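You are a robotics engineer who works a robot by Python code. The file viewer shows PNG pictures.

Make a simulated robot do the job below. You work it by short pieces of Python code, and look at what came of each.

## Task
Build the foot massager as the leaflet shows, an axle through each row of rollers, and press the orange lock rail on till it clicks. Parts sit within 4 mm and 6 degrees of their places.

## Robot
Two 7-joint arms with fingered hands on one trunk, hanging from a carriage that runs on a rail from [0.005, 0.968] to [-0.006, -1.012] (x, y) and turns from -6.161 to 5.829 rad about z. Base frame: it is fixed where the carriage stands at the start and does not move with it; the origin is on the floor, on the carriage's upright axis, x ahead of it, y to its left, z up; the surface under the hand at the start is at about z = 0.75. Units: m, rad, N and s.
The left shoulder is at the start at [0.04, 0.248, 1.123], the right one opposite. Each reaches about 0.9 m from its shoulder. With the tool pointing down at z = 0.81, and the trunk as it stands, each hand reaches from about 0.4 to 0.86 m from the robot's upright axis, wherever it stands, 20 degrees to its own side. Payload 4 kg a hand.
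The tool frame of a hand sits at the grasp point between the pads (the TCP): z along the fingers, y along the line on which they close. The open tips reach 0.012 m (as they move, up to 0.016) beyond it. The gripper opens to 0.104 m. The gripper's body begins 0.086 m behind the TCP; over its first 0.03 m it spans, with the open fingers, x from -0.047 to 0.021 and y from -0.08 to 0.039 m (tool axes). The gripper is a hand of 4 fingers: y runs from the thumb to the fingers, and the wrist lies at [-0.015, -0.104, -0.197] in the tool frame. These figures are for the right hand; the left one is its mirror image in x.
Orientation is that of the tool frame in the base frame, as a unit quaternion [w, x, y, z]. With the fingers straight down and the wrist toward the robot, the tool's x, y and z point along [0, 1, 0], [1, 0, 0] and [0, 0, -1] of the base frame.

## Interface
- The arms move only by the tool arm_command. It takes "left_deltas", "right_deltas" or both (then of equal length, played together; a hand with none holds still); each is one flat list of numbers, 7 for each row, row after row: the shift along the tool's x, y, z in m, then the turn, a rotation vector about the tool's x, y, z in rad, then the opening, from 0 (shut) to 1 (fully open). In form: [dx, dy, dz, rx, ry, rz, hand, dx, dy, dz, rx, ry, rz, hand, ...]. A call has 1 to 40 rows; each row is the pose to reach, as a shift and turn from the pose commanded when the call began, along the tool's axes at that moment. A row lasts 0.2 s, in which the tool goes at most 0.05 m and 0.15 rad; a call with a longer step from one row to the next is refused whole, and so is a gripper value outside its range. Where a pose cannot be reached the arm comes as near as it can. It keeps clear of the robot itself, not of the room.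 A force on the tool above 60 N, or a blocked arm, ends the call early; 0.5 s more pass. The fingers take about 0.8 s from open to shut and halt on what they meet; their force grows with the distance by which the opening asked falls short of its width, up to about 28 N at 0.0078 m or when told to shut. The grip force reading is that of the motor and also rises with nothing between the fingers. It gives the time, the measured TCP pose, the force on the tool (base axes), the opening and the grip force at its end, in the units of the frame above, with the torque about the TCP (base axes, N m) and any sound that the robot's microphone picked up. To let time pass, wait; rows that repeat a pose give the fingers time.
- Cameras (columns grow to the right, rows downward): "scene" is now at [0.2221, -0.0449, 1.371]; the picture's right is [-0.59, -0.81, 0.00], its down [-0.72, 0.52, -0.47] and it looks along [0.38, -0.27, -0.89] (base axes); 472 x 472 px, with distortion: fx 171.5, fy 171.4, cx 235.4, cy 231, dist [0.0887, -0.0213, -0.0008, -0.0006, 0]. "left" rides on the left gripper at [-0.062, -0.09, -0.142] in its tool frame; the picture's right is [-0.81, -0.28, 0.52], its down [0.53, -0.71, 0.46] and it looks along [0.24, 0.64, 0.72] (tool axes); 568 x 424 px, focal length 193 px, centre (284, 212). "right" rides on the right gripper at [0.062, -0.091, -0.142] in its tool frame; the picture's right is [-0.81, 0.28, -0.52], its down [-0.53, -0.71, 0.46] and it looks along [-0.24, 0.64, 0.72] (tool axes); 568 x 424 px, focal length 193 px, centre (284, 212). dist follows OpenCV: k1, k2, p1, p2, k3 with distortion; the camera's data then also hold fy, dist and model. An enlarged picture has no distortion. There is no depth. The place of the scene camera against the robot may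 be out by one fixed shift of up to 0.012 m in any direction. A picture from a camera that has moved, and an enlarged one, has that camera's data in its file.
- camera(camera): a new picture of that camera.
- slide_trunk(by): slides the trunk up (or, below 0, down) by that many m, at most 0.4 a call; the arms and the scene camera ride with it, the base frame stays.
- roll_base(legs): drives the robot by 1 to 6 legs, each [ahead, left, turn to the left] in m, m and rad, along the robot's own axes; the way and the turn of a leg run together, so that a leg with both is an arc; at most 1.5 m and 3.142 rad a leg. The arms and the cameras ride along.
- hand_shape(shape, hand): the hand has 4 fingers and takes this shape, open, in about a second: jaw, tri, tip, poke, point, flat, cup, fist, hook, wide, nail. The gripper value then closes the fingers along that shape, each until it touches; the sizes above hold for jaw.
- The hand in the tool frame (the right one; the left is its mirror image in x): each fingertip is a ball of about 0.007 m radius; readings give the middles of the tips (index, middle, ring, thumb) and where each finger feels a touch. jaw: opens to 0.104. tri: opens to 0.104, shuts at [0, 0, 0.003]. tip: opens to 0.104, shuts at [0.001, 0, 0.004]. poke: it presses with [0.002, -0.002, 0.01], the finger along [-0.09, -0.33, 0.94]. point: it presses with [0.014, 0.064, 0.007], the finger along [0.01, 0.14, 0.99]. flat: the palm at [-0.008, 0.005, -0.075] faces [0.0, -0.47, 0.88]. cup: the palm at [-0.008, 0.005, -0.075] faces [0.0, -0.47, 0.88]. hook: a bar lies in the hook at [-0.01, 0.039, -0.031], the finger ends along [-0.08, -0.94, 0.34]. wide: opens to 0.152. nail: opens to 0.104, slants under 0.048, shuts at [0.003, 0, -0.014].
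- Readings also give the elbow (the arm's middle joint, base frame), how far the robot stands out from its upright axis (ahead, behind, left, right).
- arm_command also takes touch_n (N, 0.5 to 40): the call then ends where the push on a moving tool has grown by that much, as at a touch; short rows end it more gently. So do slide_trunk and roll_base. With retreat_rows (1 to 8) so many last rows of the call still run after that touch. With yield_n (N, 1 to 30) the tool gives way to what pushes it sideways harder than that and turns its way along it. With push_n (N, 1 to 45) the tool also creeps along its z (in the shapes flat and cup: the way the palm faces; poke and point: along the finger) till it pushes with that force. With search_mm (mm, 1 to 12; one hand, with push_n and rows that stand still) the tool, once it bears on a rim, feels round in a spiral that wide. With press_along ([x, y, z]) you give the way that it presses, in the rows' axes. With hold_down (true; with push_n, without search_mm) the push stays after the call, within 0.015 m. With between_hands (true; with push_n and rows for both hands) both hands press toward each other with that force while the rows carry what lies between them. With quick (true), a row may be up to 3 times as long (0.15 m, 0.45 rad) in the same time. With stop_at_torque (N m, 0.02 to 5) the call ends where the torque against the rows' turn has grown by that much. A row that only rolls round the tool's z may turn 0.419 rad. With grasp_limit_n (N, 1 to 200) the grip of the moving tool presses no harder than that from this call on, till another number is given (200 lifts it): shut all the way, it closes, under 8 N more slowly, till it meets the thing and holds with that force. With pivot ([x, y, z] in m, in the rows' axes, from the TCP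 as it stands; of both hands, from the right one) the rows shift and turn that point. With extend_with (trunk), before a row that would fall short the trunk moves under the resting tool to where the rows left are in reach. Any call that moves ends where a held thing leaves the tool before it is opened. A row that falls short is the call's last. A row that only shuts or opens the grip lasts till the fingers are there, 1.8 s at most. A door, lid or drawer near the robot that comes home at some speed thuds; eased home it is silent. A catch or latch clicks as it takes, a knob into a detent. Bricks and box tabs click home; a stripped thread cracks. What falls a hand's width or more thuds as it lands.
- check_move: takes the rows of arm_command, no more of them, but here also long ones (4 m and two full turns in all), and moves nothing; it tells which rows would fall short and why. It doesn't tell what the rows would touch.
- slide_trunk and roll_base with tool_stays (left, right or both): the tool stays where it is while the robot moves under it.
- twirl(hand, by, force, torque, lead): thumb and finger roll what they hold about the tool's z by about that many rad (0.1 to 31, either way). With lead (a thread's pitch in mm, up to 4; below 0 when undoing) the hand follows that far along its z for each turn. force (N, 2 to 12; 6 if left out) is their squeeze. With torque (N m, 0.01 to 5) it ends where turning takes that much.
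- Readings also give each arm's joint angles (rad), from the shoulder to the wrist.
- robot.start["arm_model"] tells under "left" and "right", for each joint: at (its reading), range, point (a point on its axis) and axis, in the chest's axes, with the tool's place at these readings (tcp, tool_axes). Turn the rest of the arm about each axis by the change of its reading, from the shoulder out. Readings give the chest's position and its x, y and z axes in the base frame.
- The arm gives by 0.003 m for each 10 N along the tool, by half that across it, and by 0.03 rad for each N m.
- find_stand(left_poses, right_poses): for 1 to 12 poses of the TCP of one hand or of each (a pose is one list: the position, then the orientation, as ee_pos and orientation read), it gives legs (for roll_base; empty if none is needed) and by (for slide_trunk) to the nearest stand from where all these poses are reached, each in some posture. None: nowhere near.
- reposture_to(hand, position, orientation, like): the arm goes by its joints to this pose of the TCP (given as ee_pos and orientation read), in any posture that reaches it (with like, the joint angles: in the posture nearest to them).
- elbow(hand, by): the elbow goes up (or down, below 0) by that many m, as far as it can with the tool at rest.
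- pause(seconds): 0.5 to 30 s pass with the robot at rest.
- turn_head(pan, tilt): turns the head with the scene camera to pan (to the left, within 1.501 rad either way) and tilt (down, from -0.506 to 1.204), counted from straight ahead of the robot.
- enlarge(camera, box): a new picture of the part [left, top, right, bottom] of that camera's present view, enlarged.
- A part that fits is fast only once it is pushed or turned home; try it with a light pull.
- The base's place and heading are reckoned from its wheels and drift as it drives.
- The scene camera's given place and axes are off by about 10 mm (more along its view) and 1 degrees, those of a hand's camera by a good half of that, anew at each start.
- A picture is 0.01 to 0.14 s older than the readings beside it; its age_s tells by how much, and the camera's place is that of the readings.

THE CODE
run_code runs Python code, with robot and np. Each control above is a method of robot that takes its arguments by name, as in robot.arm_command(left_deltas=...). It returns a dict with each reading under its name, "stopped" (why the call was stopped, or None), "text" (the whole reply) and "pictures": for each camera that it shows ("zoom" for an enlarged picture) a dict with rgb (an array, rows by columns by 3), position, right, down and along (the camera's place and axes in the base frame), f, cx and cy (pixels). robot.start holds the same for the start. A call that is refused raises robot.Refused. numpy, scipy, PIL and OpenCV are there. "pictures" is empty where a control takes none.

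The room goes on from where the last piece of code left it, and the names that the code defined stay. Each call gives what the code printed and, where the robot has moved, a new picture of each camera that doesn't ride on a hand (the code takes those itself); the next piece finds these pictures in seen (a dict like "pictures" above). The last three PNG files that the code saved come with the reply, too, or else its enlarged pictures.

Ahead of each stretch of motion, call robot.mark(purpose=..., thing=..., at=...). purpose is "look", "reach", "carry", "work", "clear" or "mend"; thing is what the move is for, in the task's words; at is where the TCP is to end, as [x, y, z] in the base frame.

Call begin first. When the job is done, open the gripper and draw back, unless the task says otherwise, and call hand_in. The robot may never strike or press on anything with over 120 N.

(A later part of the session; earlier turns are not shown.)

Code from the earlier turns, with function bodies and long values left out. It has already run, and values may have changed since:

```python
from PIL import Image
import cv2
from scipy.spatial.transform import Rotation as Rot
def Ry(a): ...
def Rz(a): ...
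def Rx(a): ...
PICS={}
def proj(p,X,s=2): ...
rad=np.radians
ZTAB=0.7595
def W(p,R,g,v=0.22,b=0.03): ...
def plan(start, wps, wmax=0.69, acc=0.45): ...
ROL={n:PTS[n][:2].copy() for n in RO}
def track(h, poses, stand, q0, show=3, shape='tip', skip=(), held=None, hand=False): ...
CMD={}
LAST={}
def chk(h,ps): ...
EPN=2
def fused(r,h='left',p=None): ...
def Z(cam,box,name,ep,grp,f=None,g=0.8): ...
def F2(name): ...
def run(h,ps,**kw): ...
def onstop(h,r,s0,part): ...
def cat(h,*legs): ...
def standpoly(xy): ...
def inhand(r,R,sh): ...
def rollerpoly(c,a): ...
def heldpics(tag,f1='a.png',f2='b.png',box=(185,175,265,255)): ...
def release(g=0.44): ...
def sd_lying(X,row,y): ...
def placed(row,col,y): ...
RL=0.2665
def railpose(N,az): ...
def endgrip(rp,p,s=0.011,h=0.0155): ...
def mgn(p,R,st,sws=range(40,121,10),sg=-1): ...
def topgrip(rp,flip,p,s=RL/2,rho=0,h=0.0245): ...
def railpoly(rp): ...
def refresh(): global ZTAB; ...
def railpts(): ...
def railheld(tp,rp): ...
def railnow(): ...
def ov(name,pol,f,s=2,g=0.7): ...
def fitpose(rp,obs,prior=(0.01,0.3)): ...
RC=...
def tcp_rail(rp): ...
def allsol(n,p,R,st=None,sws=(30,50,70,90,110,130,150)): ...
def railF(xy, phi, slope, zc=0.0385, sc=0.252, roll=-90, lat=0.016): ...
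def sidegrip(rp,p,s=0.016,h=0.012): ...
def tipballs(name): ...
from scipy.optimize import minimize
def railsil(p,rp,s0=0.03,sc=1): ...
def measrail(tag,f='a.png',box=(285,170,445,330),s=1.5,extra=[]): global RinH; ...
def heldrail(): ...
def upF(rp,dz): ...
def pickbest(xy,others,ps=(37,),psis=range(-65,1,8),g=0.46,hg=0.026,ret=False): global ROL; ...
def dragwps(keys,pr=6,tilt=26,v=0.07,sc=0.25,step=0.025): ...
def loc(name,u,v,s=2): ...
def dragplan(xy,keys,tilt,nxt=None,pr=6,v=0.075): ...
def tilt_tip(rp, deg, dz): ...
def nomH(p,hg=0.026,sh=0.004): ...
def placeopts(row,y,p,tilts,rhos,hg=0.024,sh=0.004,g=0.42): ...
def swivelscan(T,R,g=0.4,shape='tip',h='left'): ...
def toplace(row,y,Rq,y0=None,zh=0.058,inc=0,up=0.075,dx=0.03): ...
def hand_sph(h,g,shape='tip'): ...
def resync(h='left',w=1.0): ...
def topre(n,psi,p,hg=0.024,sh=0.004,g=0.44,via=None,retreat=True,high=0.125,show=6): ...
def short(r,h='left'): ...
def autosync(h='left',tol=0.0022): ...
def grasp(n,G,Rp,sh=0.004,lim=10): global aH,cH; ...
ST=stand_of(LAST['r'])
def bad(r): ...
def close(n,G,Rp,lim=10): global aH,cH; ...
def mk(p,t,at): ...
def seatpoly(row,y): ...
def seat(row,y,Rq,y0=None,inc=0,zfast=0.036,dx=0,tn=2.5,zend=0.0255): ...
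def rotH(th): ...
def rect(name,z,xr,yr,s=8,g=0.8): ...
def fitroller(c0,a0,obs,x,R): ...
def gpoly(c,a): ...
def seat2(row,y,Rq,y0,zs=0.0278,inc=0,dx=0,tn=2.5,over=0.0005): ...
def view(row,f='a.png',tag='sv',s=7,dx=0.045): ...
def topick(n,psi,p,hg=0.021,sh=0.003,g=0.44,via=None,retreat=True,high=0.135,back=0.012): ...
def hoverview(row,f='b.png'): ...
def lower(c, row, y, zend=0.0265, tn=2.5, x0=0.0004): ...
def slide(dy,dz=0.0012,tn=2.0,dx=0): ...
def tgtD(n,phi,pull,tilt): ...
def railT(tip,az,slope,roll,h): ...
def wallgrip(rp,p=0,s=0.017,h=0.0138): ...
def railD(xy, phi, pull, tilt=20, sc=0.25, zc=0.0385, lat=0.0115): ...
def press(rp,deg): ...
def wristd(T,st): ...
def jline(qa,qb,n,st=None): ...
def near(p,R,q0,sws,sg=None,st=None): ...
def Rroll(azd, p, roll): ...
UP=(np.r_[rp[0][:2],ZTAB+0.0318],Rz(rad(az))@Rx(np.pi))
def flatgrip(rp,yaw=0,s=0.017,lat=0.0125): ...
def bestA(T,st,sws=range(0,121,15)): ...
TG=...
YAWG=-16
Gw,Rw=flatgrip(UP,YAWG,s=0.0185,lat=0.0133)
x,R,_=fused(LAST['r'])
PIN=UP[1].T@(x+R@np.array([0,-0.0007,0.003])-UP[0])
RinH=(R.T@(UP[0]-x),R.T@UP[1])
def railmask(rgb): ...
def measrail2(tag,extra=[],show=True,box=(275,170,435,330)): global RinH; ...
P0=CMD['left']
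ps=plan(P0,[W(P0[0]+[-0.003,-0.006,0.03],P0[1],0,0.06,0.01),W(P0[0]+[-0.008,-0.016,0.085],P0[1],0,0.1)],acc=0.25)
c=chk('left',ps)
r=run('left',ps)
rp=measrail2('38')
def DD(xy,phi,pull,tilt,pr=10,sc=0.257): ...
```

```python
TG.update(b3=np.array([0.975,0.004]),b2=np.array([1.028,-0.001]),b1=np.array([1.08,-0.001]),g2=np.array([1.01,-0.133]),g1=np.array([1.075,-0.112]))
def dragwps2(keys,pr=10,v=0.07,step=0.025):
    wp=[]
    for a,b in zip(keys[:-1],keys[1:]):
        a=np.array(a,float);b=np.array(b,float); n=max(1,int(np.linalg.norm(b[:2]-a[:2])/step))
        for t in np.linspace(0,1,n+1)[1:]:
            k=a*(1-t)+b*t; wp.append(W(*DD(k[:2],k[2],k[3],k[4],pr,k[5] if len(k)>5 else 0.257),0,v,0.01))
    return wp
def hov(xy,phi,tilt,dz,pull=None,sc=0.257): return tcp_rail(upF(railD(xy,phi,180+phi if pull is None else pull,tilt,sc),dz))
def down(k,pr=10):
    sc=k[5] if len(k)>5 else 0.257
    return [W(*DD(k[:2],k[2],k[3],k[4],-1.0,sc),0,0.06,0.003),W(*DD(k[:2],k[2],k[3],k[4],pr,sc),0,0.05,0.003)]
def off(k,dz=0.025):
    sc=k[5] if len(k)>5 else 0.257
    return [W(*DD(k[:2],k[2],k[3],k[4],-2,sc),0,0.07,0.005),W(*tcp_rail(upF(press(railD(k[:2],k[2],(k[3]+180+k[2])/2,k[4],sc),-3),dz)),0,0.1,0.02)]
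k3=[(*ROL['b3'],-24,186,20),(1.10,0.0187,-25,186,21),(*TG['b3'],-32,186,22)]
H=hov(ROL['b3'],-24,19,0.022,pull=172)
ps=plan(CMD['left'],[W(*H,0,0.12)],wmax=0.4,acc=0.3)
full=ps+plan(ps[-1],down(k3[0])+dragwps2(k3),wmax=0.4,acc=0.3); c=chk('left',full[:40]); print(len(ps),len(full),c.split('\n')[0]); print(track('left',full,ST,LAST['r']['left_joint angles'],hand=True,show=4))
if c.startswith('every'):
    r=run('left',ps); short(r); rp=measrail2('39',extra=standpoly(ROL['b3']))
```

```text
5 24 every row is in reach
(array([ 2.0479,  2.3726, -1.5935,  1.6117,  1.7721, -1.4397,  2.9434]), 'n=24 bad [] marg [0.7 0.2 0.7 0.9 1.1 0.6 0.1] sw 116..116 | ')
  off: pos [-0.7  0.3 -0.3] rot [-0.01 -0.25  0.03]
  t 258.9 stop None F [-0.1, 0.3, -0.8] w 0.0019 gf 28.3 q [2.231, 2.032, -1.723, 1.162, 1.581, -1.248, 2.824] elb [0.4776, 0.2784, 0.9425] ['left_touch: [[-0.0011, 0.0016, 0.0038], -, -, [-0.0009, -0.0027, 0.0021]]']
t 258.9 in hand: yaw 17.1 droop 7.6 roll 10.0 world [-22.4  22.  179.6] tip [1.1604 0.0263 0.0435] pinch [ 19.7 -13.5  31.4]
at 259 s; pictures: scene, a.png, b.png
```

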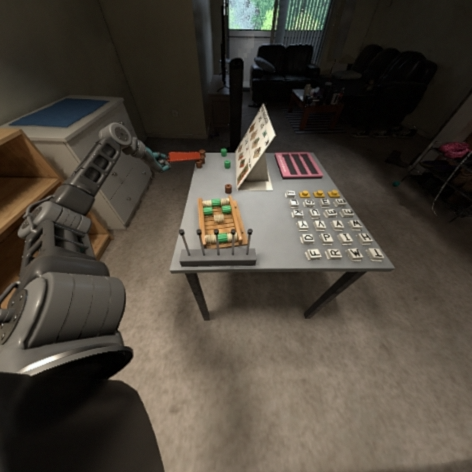

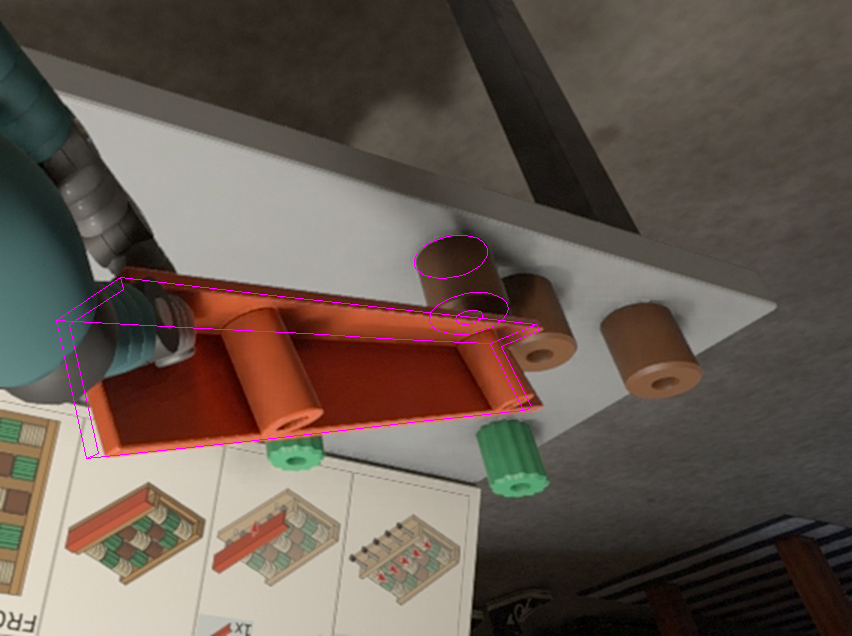

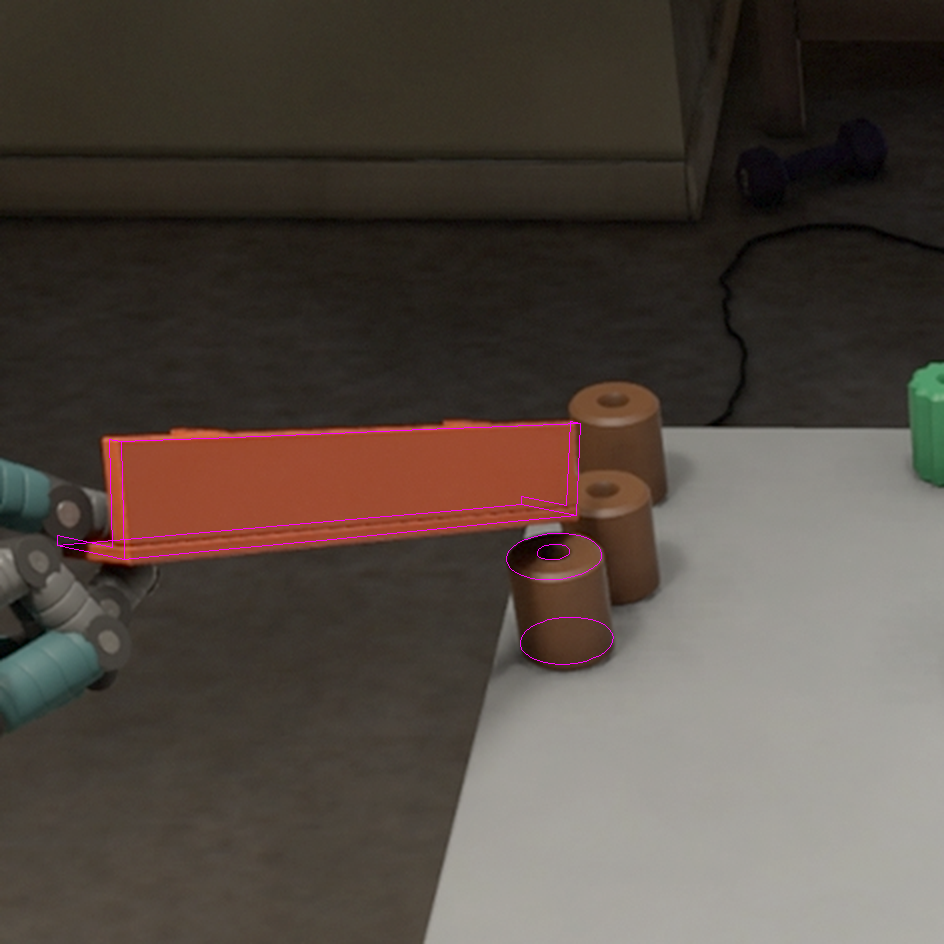

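```python
def setrail(tag,rp):
    global RinH
    R=fused(LAST['r'],'left')[1]; x=PICS['l'+tag]['p']['position']-R@np.array([-0.0625,-0.0905,-0.142]); RinH=(R.T@(rp[0]-x),R.T@rp[1]); d=RinH[1][:,0]
    print('in hand: yaw %.1f droop %.1f roll %.1f'%(np.degrees(np.arctan2(-d[0],d[2])),np.degrees(np.arcsin(d[1])),np.degrees(np.arcsin(RinH[1][1,1]))),'world',np.round(np.degrees(Rot.from_matrix(rp[1]).as_euler('ZYX')),1),'tip',np.round(rp[0]+rp[1]@[RL,-0.0115,0.0318]-[0,0,ZTAB],4),'pinch',np.round(1000*RinH[1].T@(np.array([0,-0.0007,0.003])-RinH[0]),1))
rp=fitpose(rp,[('s39',(0,0,0),122,441,2),('s39',(0,0,0.0318),131,563,2),('s39',(RL,0,0),574,423,2),('s39',(RL,0,0.0318),577,515,2),
 ('l39',(0,0,0),105,456,1.5),('l39',(RL,0,0),540,407,1.5),('l39',(RL,-0.023,0.0318),541,325,1.5),('l39',(0,-0.023,0.0318),127,267,1.5),('l39',RC['H1'],292,421,1.5),('l39',RC['H2'],514,403,1.5)],(0.01,0.3)); setrail('39',rp)
ov('l39',railpoly(rp),'a.png',1.5); ov('s39',railpoly(rp),'b.png',2)
Image.fromarray((np.hstack([railmask(F2('l39')['rgb'])[:424,:472],railmask(F2('s39')['rgb'])[:424]])*255).astype(np.uint8)).save('c.png')
```

```text
fit [ 3.2 -2.5  0.3] [-4.6  0.2 -0.4] res [-0.1  0.3  0.5 -0.9  0.  -1.2 -0.3 -1.  -0.1 -0.7 -2.   0.8  0.4 -1.8
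  0.3  1.  -0.  -0.6  0.3 -0.9]
in hand: yaw 17.5 droop 7.3 roll 5.5 world [-21.9  21.8 175.1] tip [1.1638 0.0269 0.0421] pinch [ 16.5 -13.3  30.2]
at 259 s; pictures: a.png, b.png, c.png
```

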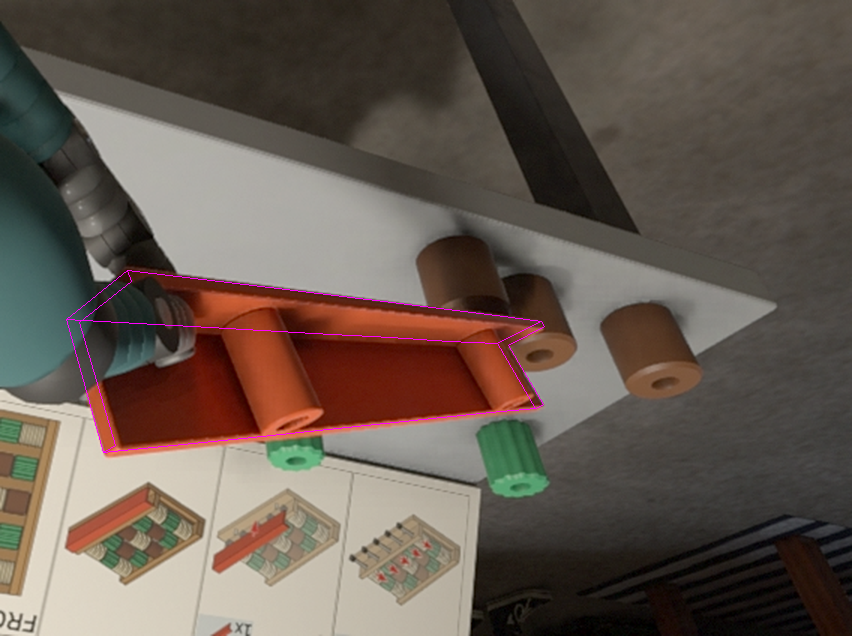

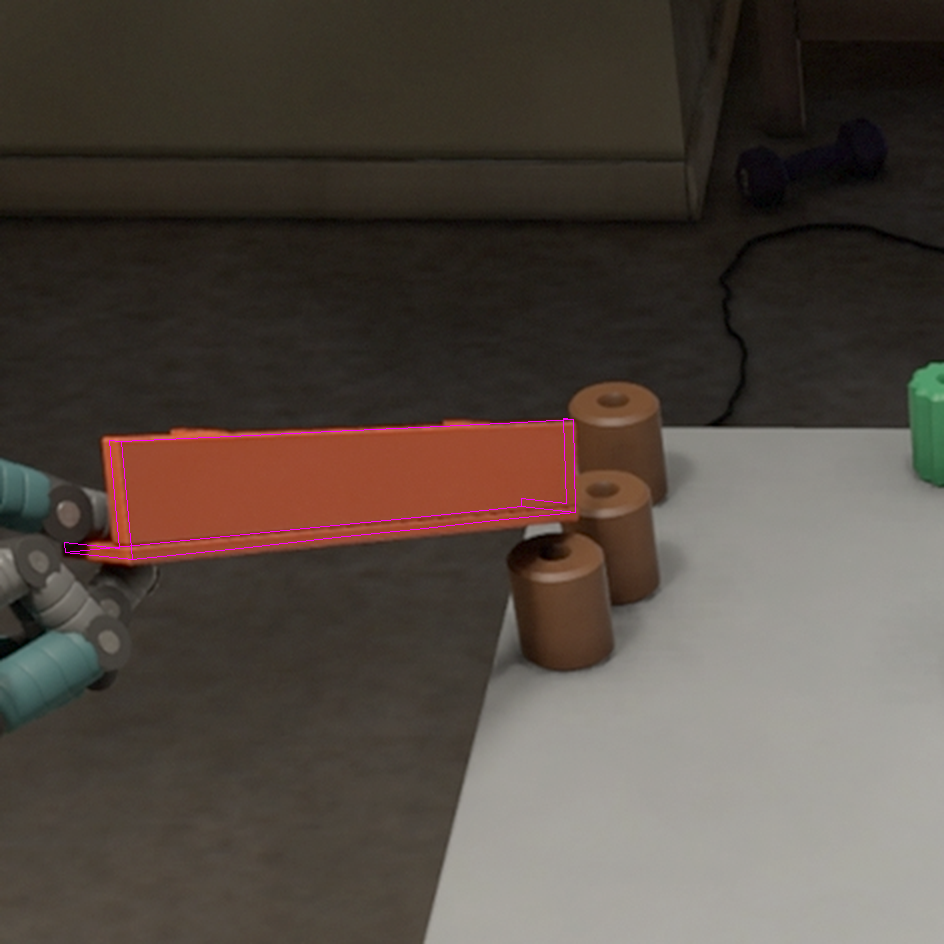

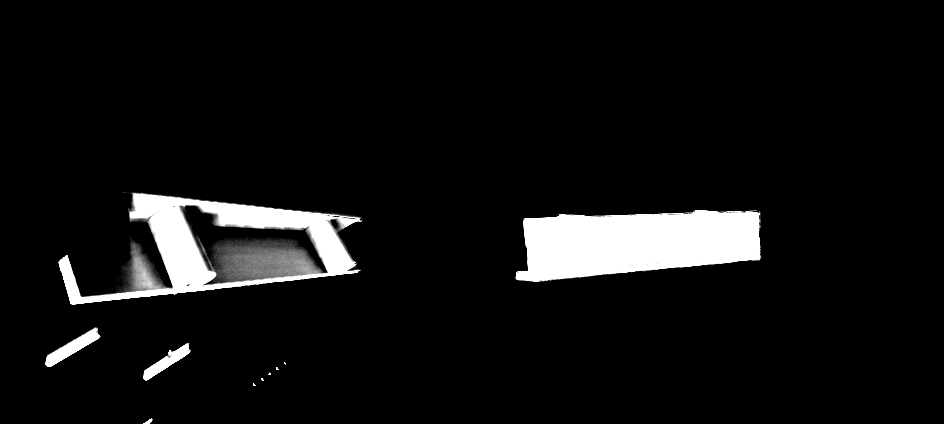

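```python
def railmask(rgb):
    a=rgb.astype(float)+2; g=a[...,1]/a[...,0]; b=a[...,2]/a[...,0]
    thr=0.43+0.15*np.clip((a[...,0]-140)/60,0,1)
    return np.clip((thr-g)/0.05+0.5,0,1)*np.clip((a[...,0]-22)/10,0,1)*np.clip((0.5-b)/0.08+0.5,0,1)
Hfree=RinH; k3=[(*ROL['b3'],-22,186,20),(1.10,0.0187,-23,186,21)]
ps=plan(CMD['left'],down(k3[0],13)+dragwps2(k3,13,0.06),wmax=0.4,acc=0.3); c=chk('left',ps); print(len(ps),c.split('\n')[0]); assert c.startswith('every')
mk('work','far brown roller, drawn nearer with the rail',ps[-1][0]); r=run('left',ps); short(r); rp=measrail2('40',extra=standpoly(k3[-1][:2]))
```

```text
14 every row is in reach
  off: pos [-1.3  0.7  0.7] rot [-0.11  0.01  0.35]
  t 262.2 stop None F [-0.5, 0.2, -1.1] w 0.0019 gf 27.9 q [2.203, 2.08, -1.698, 1.244, 1.623, -1.403, 2.95] elb [0.4648, 0.2887, 0.9351] ['left_touch: [[-0.001, 0.0028, 0.0024], -, -, [-0.0004, -0.0022, 0.0034]]']
t 262.2 in hand: yaw 17.0 droop -5.9 roll 4.8 world [-21.9  18.5 169.5] tip [1.1246 0.0226 0.037 ] pinch [ 17.2 -12.6  29.9]
at 262 s; pictures: scene, a.png, b.png
```

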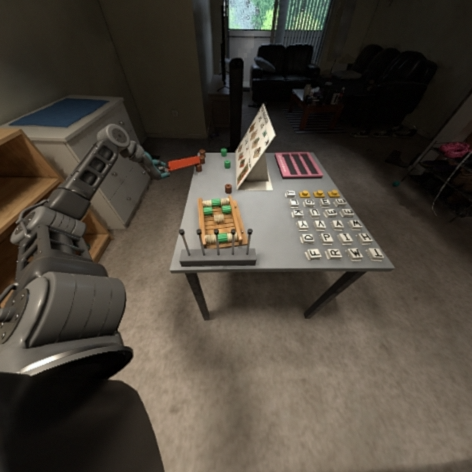

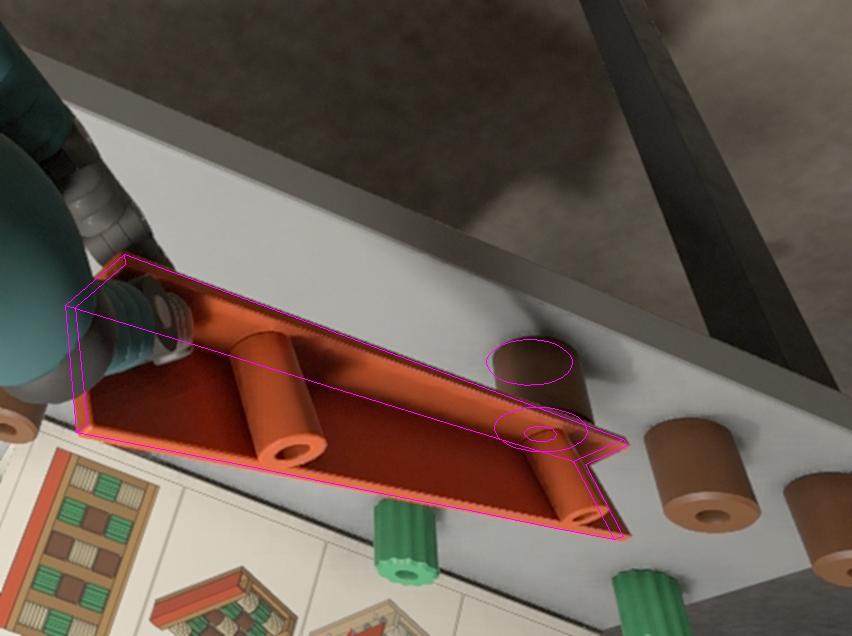

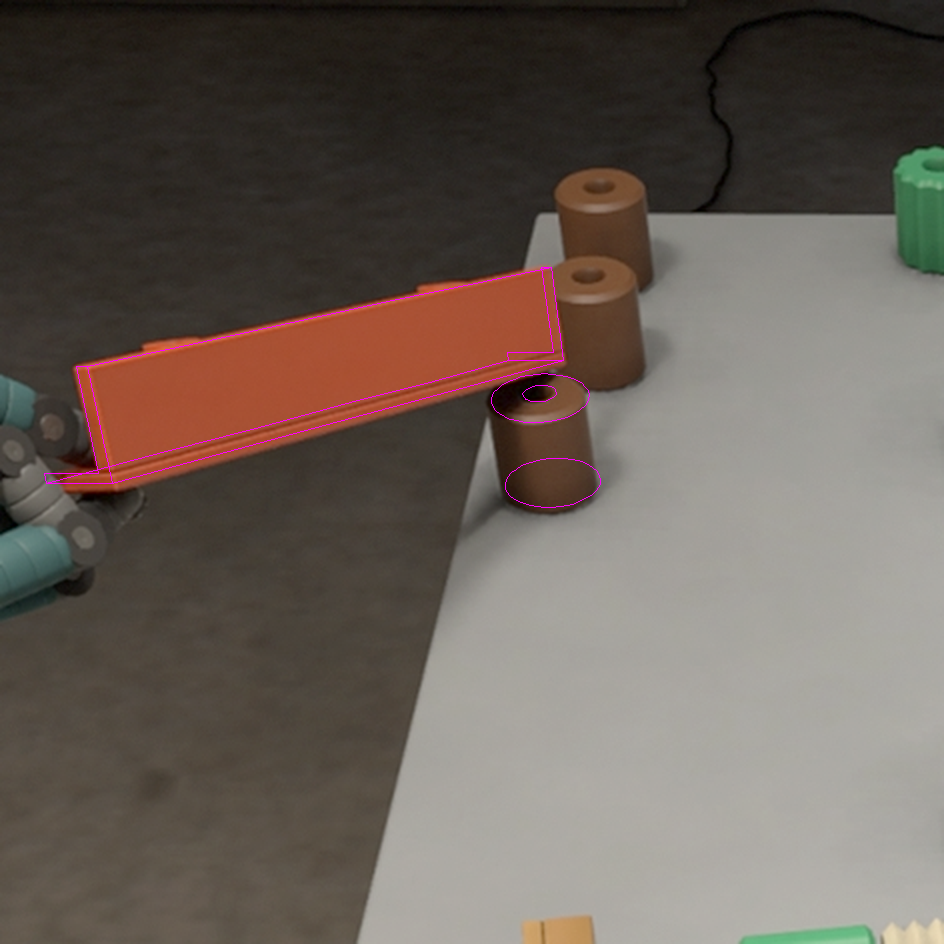

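```python
RinH=Hfree; k=[k3[-1],(1.04,0.0115,-27,187,22),(*TG['b3'],-32,187,22)]
def off(k,dz=0.02):
    sc=k[5] if len(k)>5 else 0.257
    return [W(*DD(k[:2],k[2],k[3],k[4],-2,sc),0,0.09,0.008),W(*tcp_rail(upF(press(railD(k[:2],k[2],(k[3]+180+k[2])/2,k[4],sc),-3),dz)),0,0.12,0.02)]
wp=dragwps2(k,13,0.08); wp[-1]['b']=0.002
wp+=off(k[-1])+[W(*hov((1.11,0.002),-24,18,0.035),0,0.2,0.04),W(*hov(ROL['b2'],-20,17,0.02,pull=172),0,0.15)]
ps=plan(CMD['left'],wp,wmax=0.45,acc=0.3); k2=[(*ROL['b2'],-20,183,17),(1.12,0.005,-23,184,21),(*TG['b2'],-29,184,22)]
c=chk('left',ps); print(len(ps),c.split('\n')[0]); print(track('left',ps,ST,LAST['r']['left_joint angles'],hand=True,show=4)); assert c.startswith('every')
mk('work','far brown roller, drawn nearer with the rail',DD(TG['b3'],-32,187,22)[0]); r=run('left',ps); short(r); print(bad(r)); rp=measrail2('41',extra=standpoly(ROL['b2'])+standpoly(TG['b3']))
Z('scene',[185,135,255,205],'s41b',EPN,'s41'); ov('s41b',standpoly(TG['b3']),'c.png')
```

```text
19 every row is in reach
(array([ 2.2144,  1.9269, -1.859 ,  1.0387,  1.6824, -1.0327,  2.7677]), 'n=19 bad [] marg [0.8 0.  0.7 0.8 1.1 0.5 0.1] sw 112..120 | ')
  off: pos [ 0.2 -0.9  0. ] rot [-0.19 -0.1  -0.16]
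  t 266.3 stop None F [-0.1, -0.9, -0.5] w 0.0019 gf 27.8 q [2.354, 1.944, -1.899, 1.044, 1.592, -1.082, 2.772] elb [0.502, 0.252, 0.9432] ['left_touch: [[-0.002, 0.003, 0.0046], -, -, [-0.0023, -0.0037, 0.0018]]']
False
t 266.3 in hand: yaw 19.8 droop 10.7 roll -0.6 world [-18.5  20.2 170.4] tip [1.2137 0.0121 0.0417] pinch [ 16.7 -12.2  30.5]
at 266 s; pictures: scene, a.png, b.png, c.png
```

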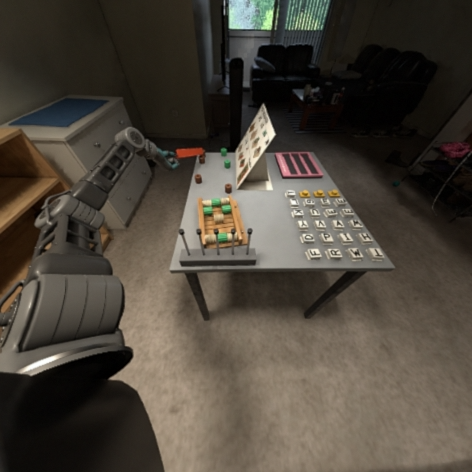

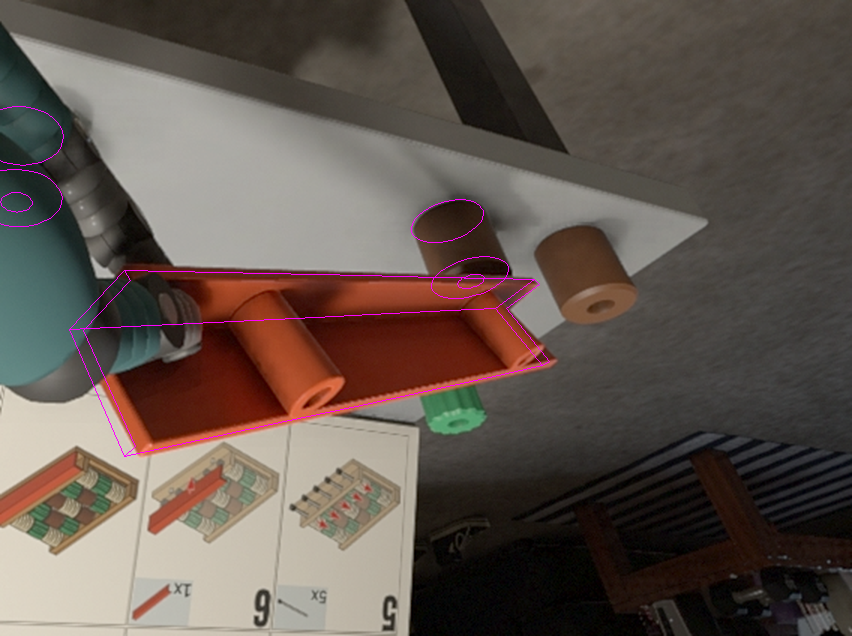

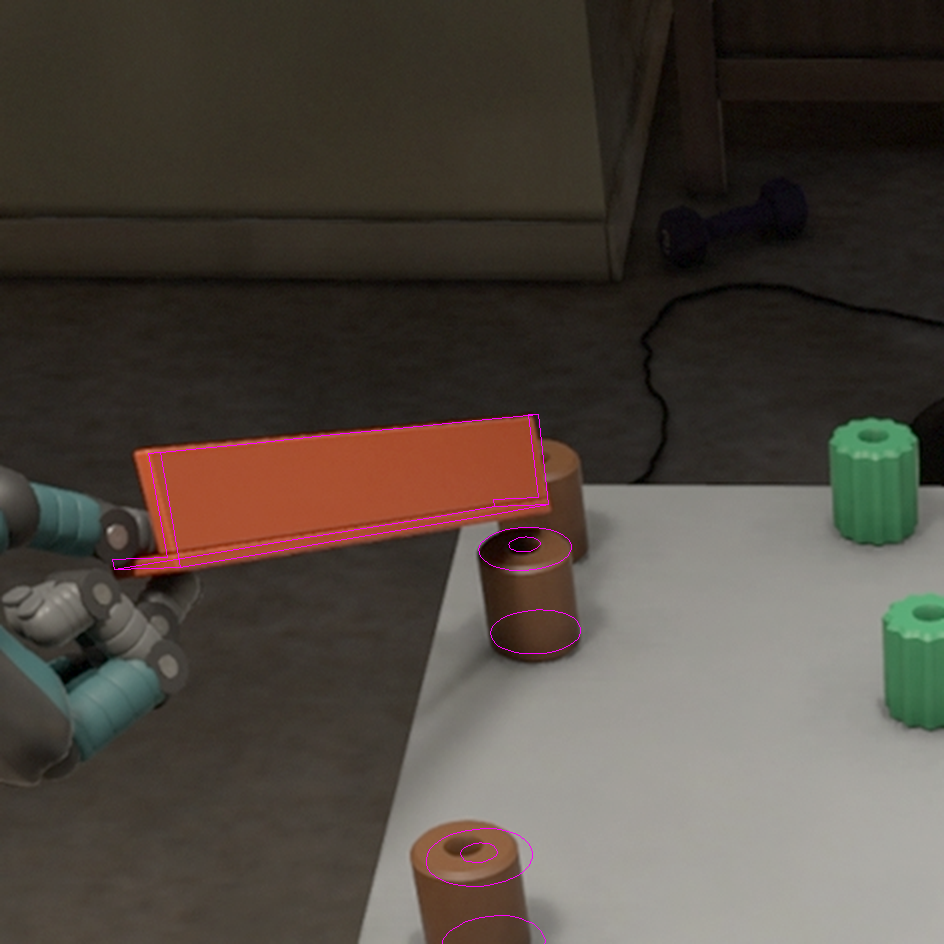

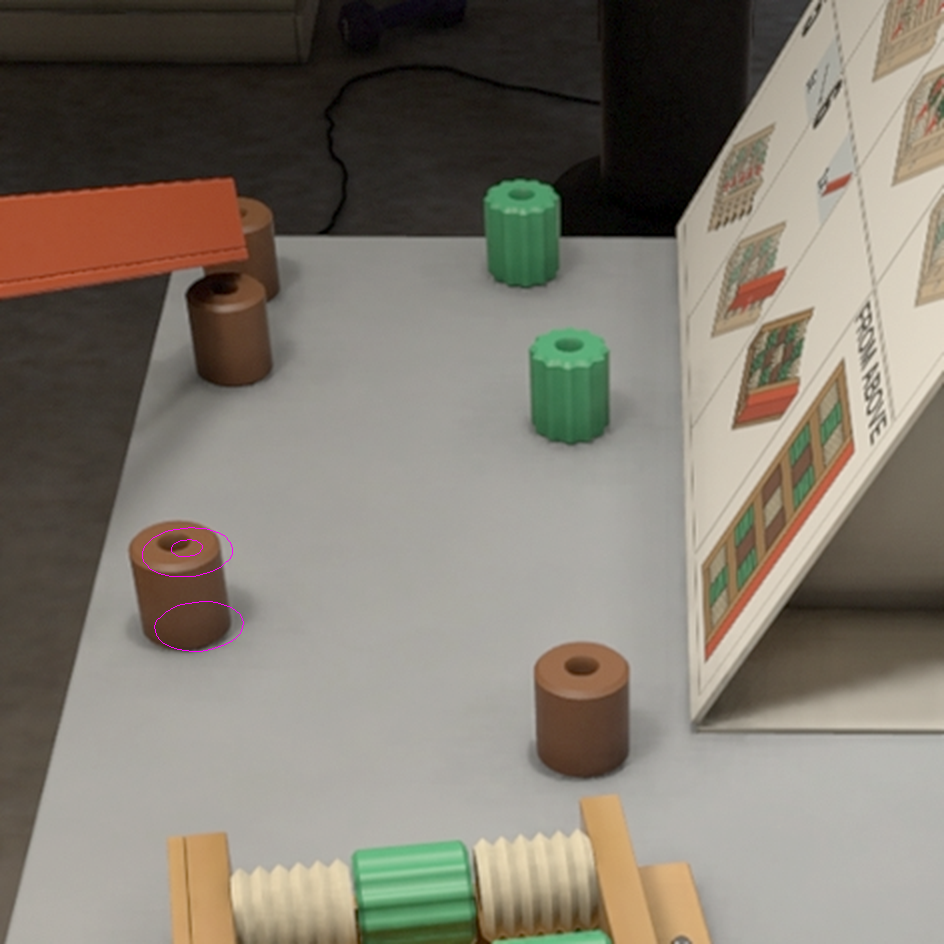

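```python
ROL['b3']=loc('s41b',174,542); print(ROL['b3']); r=LAST['r']; print(r['left_fingertips'])
rp=fitpose(rp,[('s41',(0,0,0),150,452,2),('s41',(0,0,0.0318),181,572,2),('s41',(RL,0,0),534,415,2),('s41',(RL,0,0.0318),550,510,2),('s41',(0,-0.023,0.0318),116,577,2),
 ('l41',(0,0,0),141,455,1.5),('l41',(RL,0,0),555,365,1.5),('l41',(RL,-0.023,0.0318),536,281,1.5),('l41',(0,-0.023,0.0318),122,263,1.5),('l41',RC['H1'],317,399,1.5),('l41',RC['H2'],529,358,1.5)],(0.01,0.3)); setrail('41',rp)
for t in np.array(r['left_fingertips'])[[0,3]]: print(np.round(RinH[1].T@(t-RinH[0])*1000,1))
Z('left',[270,195,340,265],'l41c',EPN,'l41'); ov('l41c',railpoly(rp)+tipballs('l41c'),'a.png',2,0.55)
uv=proj(robot.camera(camera='scene')['pictures']['scene'],fused(r)[0],1)[0]; Z('scene',[uv[0]-10,uv[1]-10,uv[0]+10,uv[1]+10],'s41c',EPN,'s41'); ov('s41c',railpoly(rp)+tipballs('s41c'),'b.png',2,0.5)
```

```text
[0.9798 0.0098]
[[-0.002, 0.0064, 0.0035], [0.0089, -0.002, -0.0584], [0.026, -0.0037, -0.0664], [-0.0018, -0.0073, 0.0022]]
fit [ 0.9 -3.1 -0.2] [-4.5  0.2  0. ] res [ 1.2  0.1 -0.  -2.  -0.7 -1.2 -0.4 -3.3  0.1 -0.9 -0.9 -1.1 -2.6 -0.3
 -0.1 -1.6  1.2  0.3 -0.4 -2.  -0.7 -1.2]
in hand: yaw 19.7 droop 10.5 roll -5.0 world [-18.5  20.  165.9] tip [1.2147 0.0123 0.0415] pinch [ 15.8 -11.4  30. ]
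[ 18.2 -13.7  36.6]
[ 14.4 -12.8  23.4]
at 266 s; pictures: a.png, b.png
```

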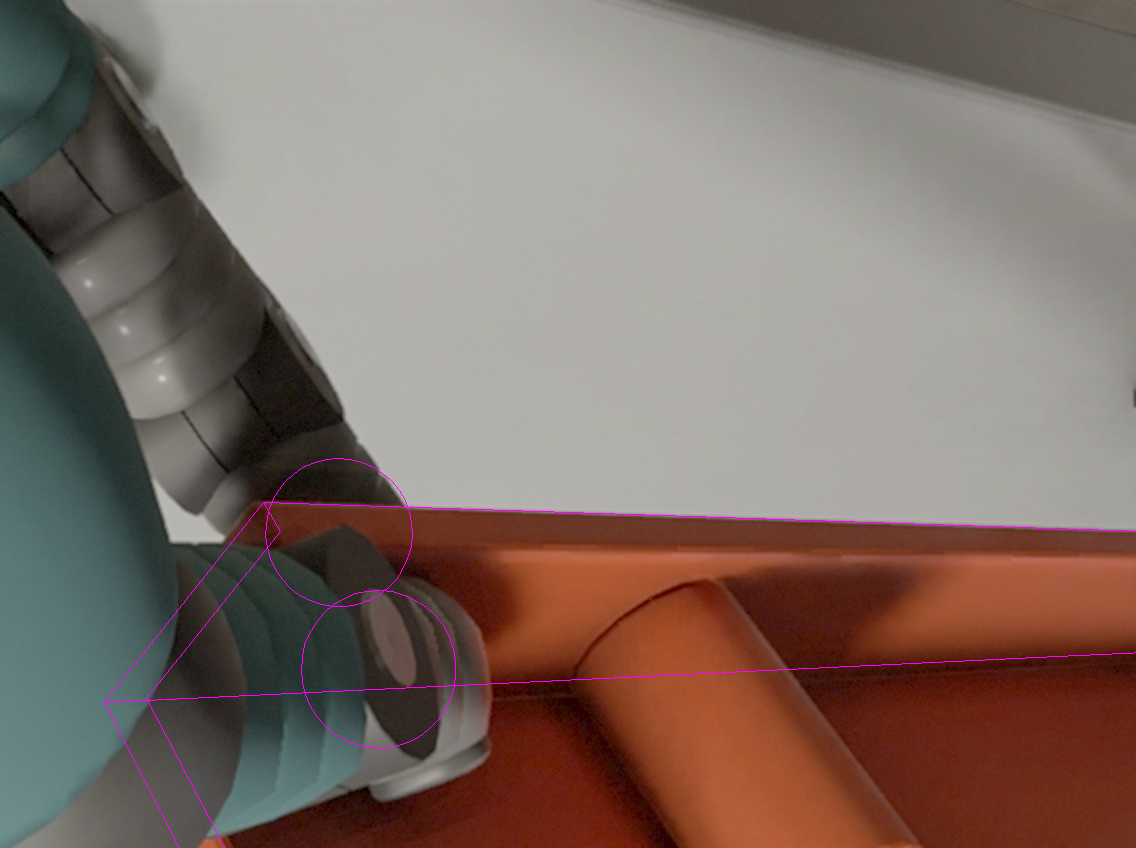

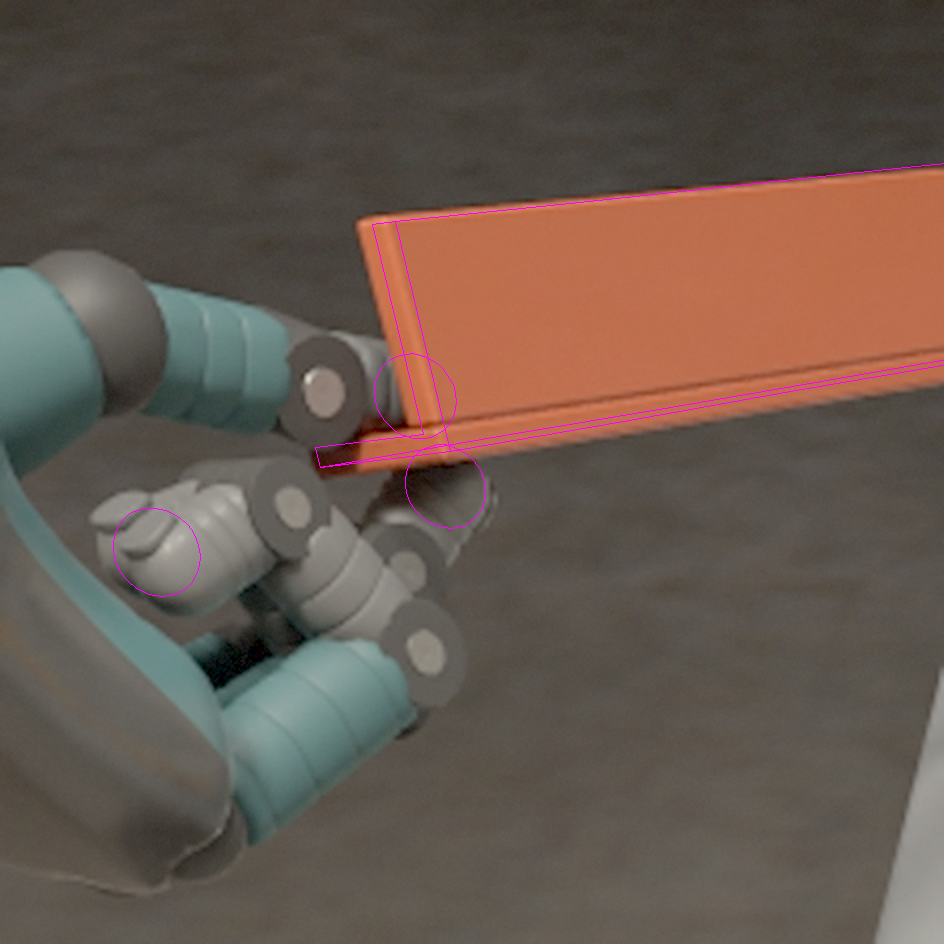

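```python
def turnH(H,droll=0,ddroop=0,dyaw=0):
    piv=H[0]+H[1]@PIN; R=H[1]@Rx(rad(droll))@Ry(rad(-ddroop))@Rz(rad(dyaw)); return (piv-R@PIN,R)
def Hinfo(H): d=H[1][:,0]; return np.round([np.degrees(np.arctan2(-d[0],d[2])),np.degrees(np.arcsin(d[1])),np.degrees(np.arcsin(H[1][1,1]))],1)
PIN=np.array([0.0162,-0.0125,0.0303]); Hfree=RinH; print(Hinfo(Hfree),Hinfo(turnH(Hfree,4)))
RinH=turnH(Hfree,4)
k2=[(*ROL['b2'],-20,185,17),(1.14,0.0055,-22,185,20)]
ps=plan(CMD['left'],down(k2[0],16.5)+dragwps2(k2,16.5,0.07),wmax=0.5,acc=0.3); c=chk('left',ps); print(len(ps),c.split('\n')[0]); assert c.startswith('every')
mk('work','far brown roller, drawn nearer with the rail',DD(TG['b2'],-29,185,22)[0]); r=run('left',ps); short(r); rp=measrail2('42',extra=standpoly(k2[-1][:2]))
```

```text
[19.7 10.5 -5. ] [19.7 10.5 -1.1]
16 every row is in reach
  off: pos [0.5 1.5 0.9] rot [ 0.24 -0.25  0.34]
  t 270.1 stop None F [-0.3, 0.2, -0.6] w 0.0015 gf 27.9 q [2.271, 1.927, -1.796, 1.045, 1.588, -1.389, 2.791] elb [0.4999, 0.2586, 0.9569] ['left_touch: [[-0.0013, 0.0024, 0.0032], -, -, [0.0012, -0.0018, 0.0015]]']
t 270.1 in hand: yaw 16.8 droop -1.3 roll 13.5 world [ -25.7   22.  -175.6] tip [ 1.1521 -0.0073  0.0202] pinch [ 16.5 -13.   30. ]
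at 270 s; pictures: scene, a.png, b.png
```

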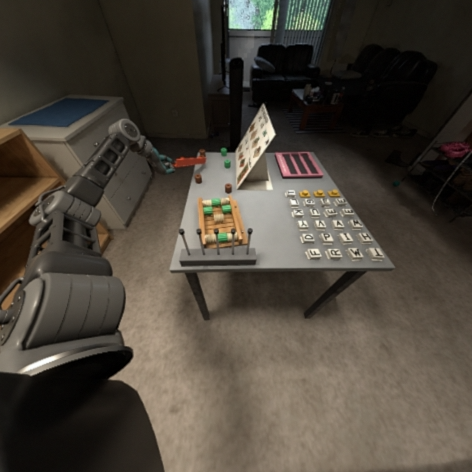

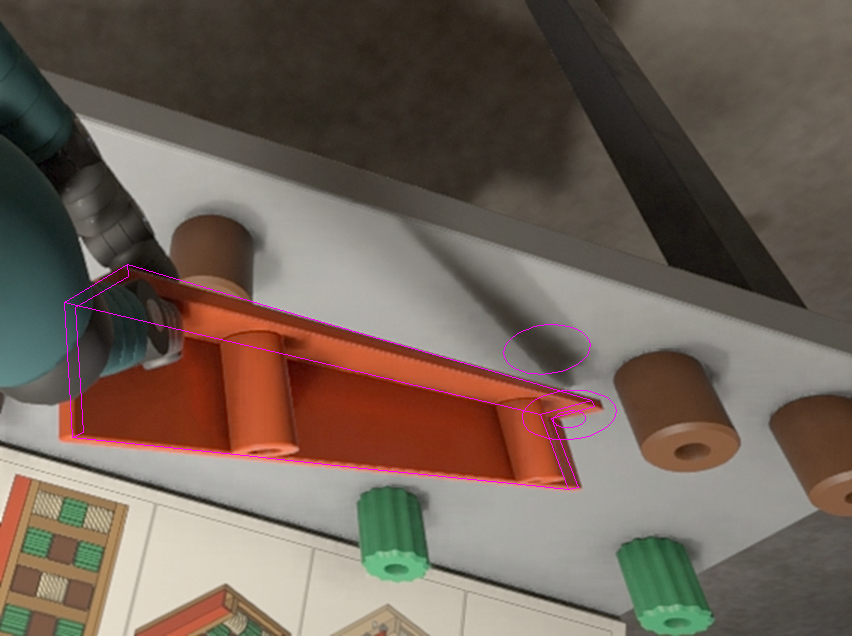

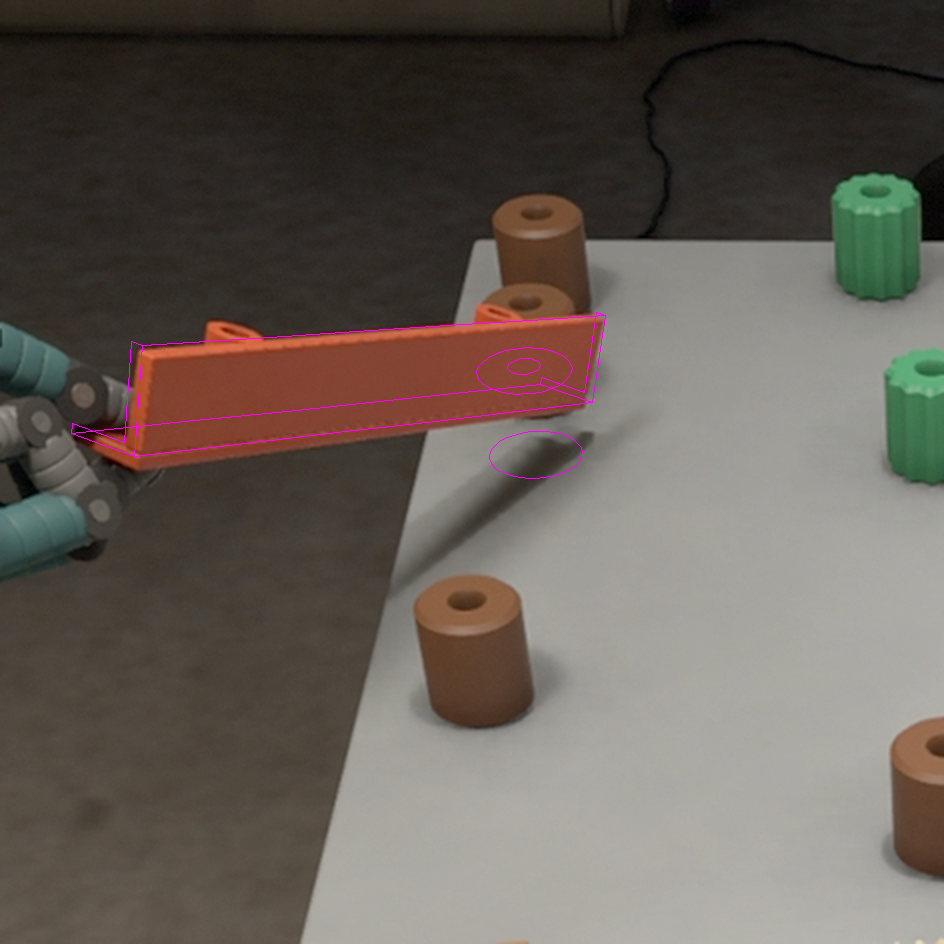

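```python
r=LAST['r']; print(r['left_fingertips'],loc('s42',525,302),loc('s42',467,600),loc('s42',537,213))
rp=fitpose(rp,[('s42',(0,0,0),152,356,2),('s42',(0,0,0.0325),138,470,2),('s42',(RL,0,0),606,319,2),('s42',(RL,0,0.0325),584,406,2),('s42',RC['H1'],235,331,2),('s42',RC['H2'],499,314,2),
 ('l42',(0,0,0),60,438,1.5),('l42',(RL,0,0),578,489,1.5),('l42',(RL,-0.023,0.0325),603,405,1.5),('l42',(0,-0.023,0.0325),128,266,1.5),('l42',RC['H1'],265,452,1.5),('l42',RC['H2'],540,481,1.5)],(0.01,0.3)); setrail('42',rp)
for t in np.array(r['left_fingertips'])[[0,3]]: print(np.round(RinH[1].T@(t-RinH[0])*1000,1))
Z('left',[270,195,340,265],'l41c',EPN,'l42'); ov('l41c',railpoly(rp)+tipballs('l41c'),'a.png',2,0.55)
uv=proj(robot.camera(camera='scene')['pictures']['scene'],fused(r)[0],1)[0]; Z('scene',[uv[0]-10,uv[1]-10,uv[0]+10,uv[1]+10],'s41c',EPN,'s42'); ov('s41c',railpoly(rp)+tipballs('s41c'),'b.png',2,0.5)
```

```text
[[-0.002, 0.0064, 0.0035], [0.0089, -0.002, -0.0584], [0.026, -0.0037, -0.0664], [0.0022, -0.006, 0.0024]] [1.191  0.0102] [0.9804 0.0093] [1.2668 0.0127]
fit [0.4 4.1 1.8] [ 5.8  0.3 -1.1] res [ 1.1  0.2  0.1 -1.4 -0.7 -1.3 -0.2 -1.6  0.4 -0.   0.2 -1.8  0.6 -0.7
 -3.2  0.1  0.2 -1.9 -0.7  0.3  0.7 -1.5  0.6 -1. ]
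in hand: yaw 17.8 droop -1.9 roll 19.3 world [ -24.5   21.6 -169.3] tip [ 1.1545 -0.0039  0.0214] pinch [ 16.3 -13.9  29.8]
[ 17.1 -13.2  37.1]
[ 15.2 -13.9  24.2]
at 270 s; pictures: a.png, b.png
```

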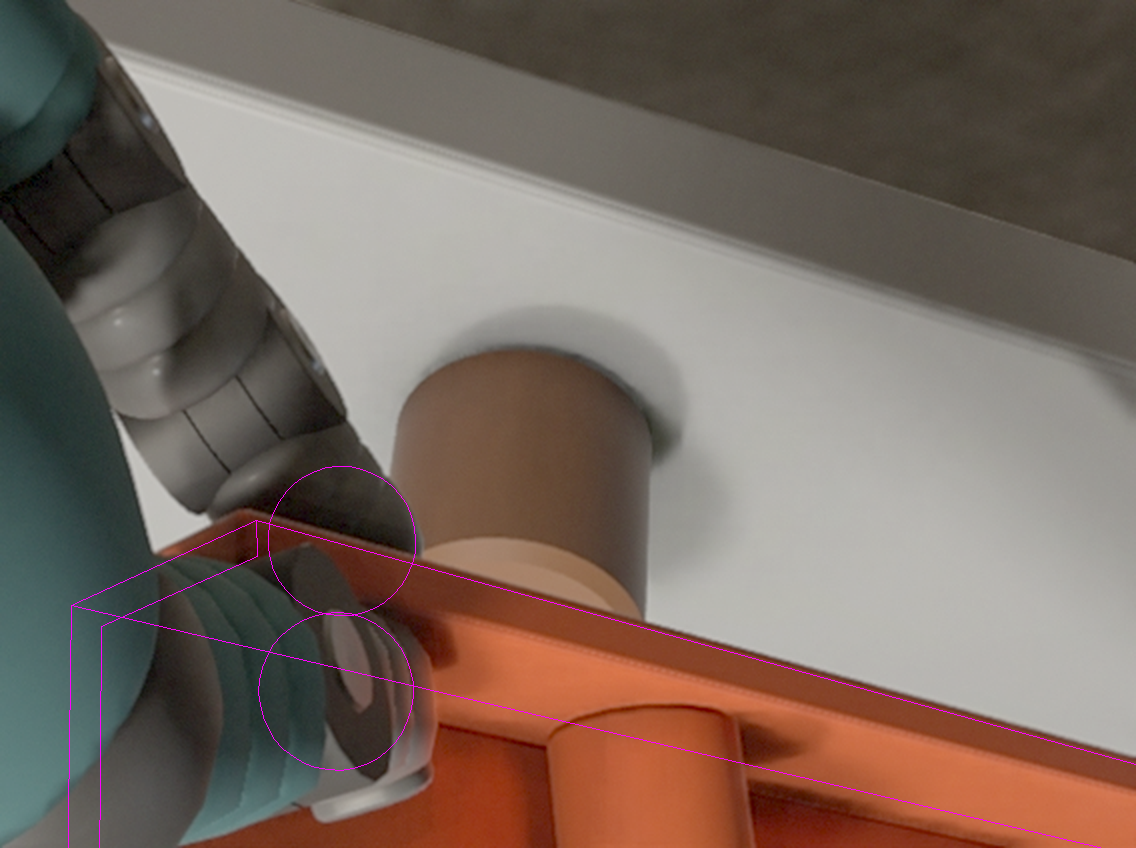

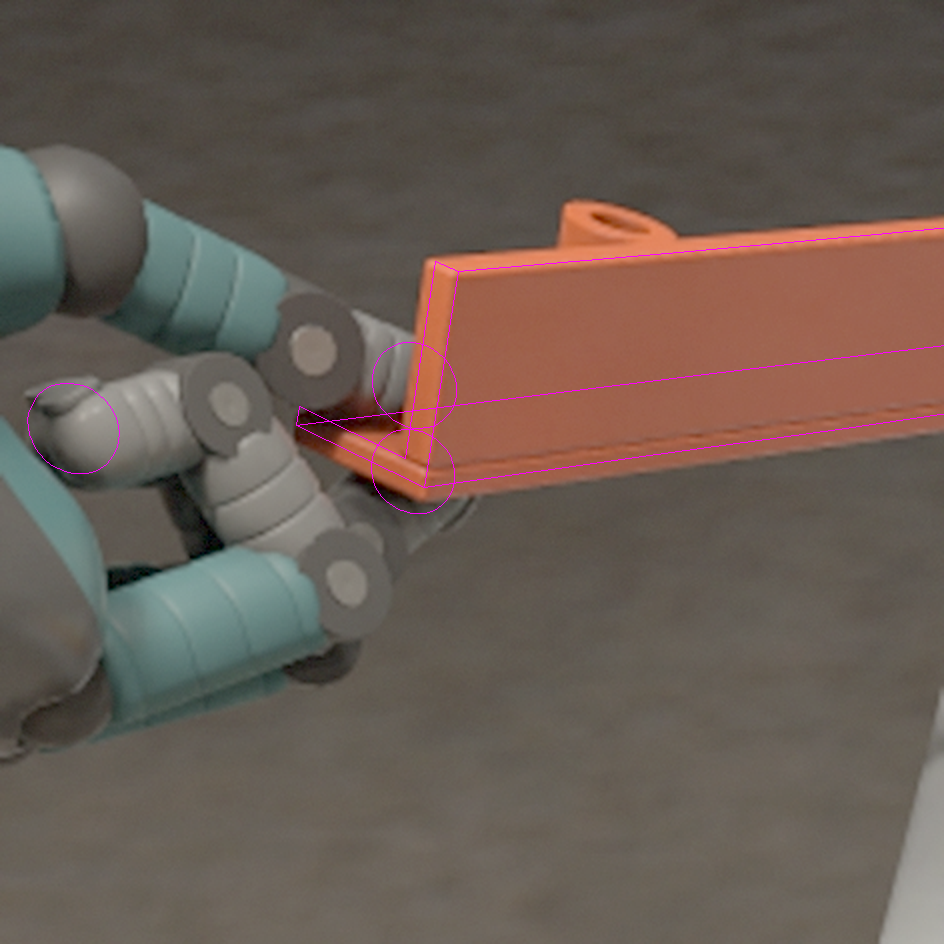

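```python
ROL['b2']=np.array([1.191,0.0102]); ROL['b3']=np.array([0.9802,0.0095])
HR=0.0325
def railC(tip,az,slope,roll,h):
    # pose from the far end of the corner edge (wall/plate), at height h
    R=Rz(rad(az))@Ry(rad(slope))@Rx(rad(roll)); return (np.r_[tip,ZTAB+h]-R@np.array([RL,0,HR]),R)
tipc=(0.995,-0.135); AZ2=-62; LAY2=railC(tipc,AZ2,0,-90,0); print(LAY2[0])
RinH=turnH(RinH,-6,3); print(Hinfo(RinH))
K=[railC((1.13,-0.04),-30,17,-172,0.035),railC((1.03,-0.115),-52,13,-168,0.02),railC(tipc,AZ2,9,-150,-0.002),railC(tipc,AZ2,5,-115,-0.006),railC(tipc,AZ2,0.8,-92,-0.001)]
wp=[W(*tcp_rail(K[0]),0,0.15,0.03),W(*tcp_rail(K[1]),0,0.18,0.04),W(*tcp_rail(K[2]),0,0.15,0.03),W(*tcp_rail(K[3]),0,0.15,0.03),W(*tcp_rail(K[4]),0,0.1)]
ps=plan(CMD['left'],wp,wmax=0.6,acc=0.3); c=chk('left',ps); print(len(ps),c.split('\n')[0],np.round([w['p'] for w in wp],3).tolist()); print(track('left',ps,ST,LAST['r']['left_joint angles'],hand=True,show=8,held=heldrail()))
```

```text
[0.8412 0.085  0.7515]
[18.5  1.  13.4]
23 every row is in reach [[0.928, 0.093, 0.864], [0.89, 0.087, 0.833], [0.889, 0.09, 0.798], [0.881, 0.089, 0.782], [0.875, 0.088, 0.769]]
(array([ 2.1644,  2.4199, -2.0605,  1.5722,  1.3777, -0.3715,  1.3306]), 'n=23 bad [] marg [0.6 0.1 0.5 0.9 1.1 0.6 0.3] sw 106..118 | held/table -5@15 held/b3 10@7 held/b2 22@0 tipT/table 26@22 tipF/table 29@22 thumb/table 35@22 held/leaflet 35@22 fing/table 44@22')
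at 270 s; pictures: scene
```

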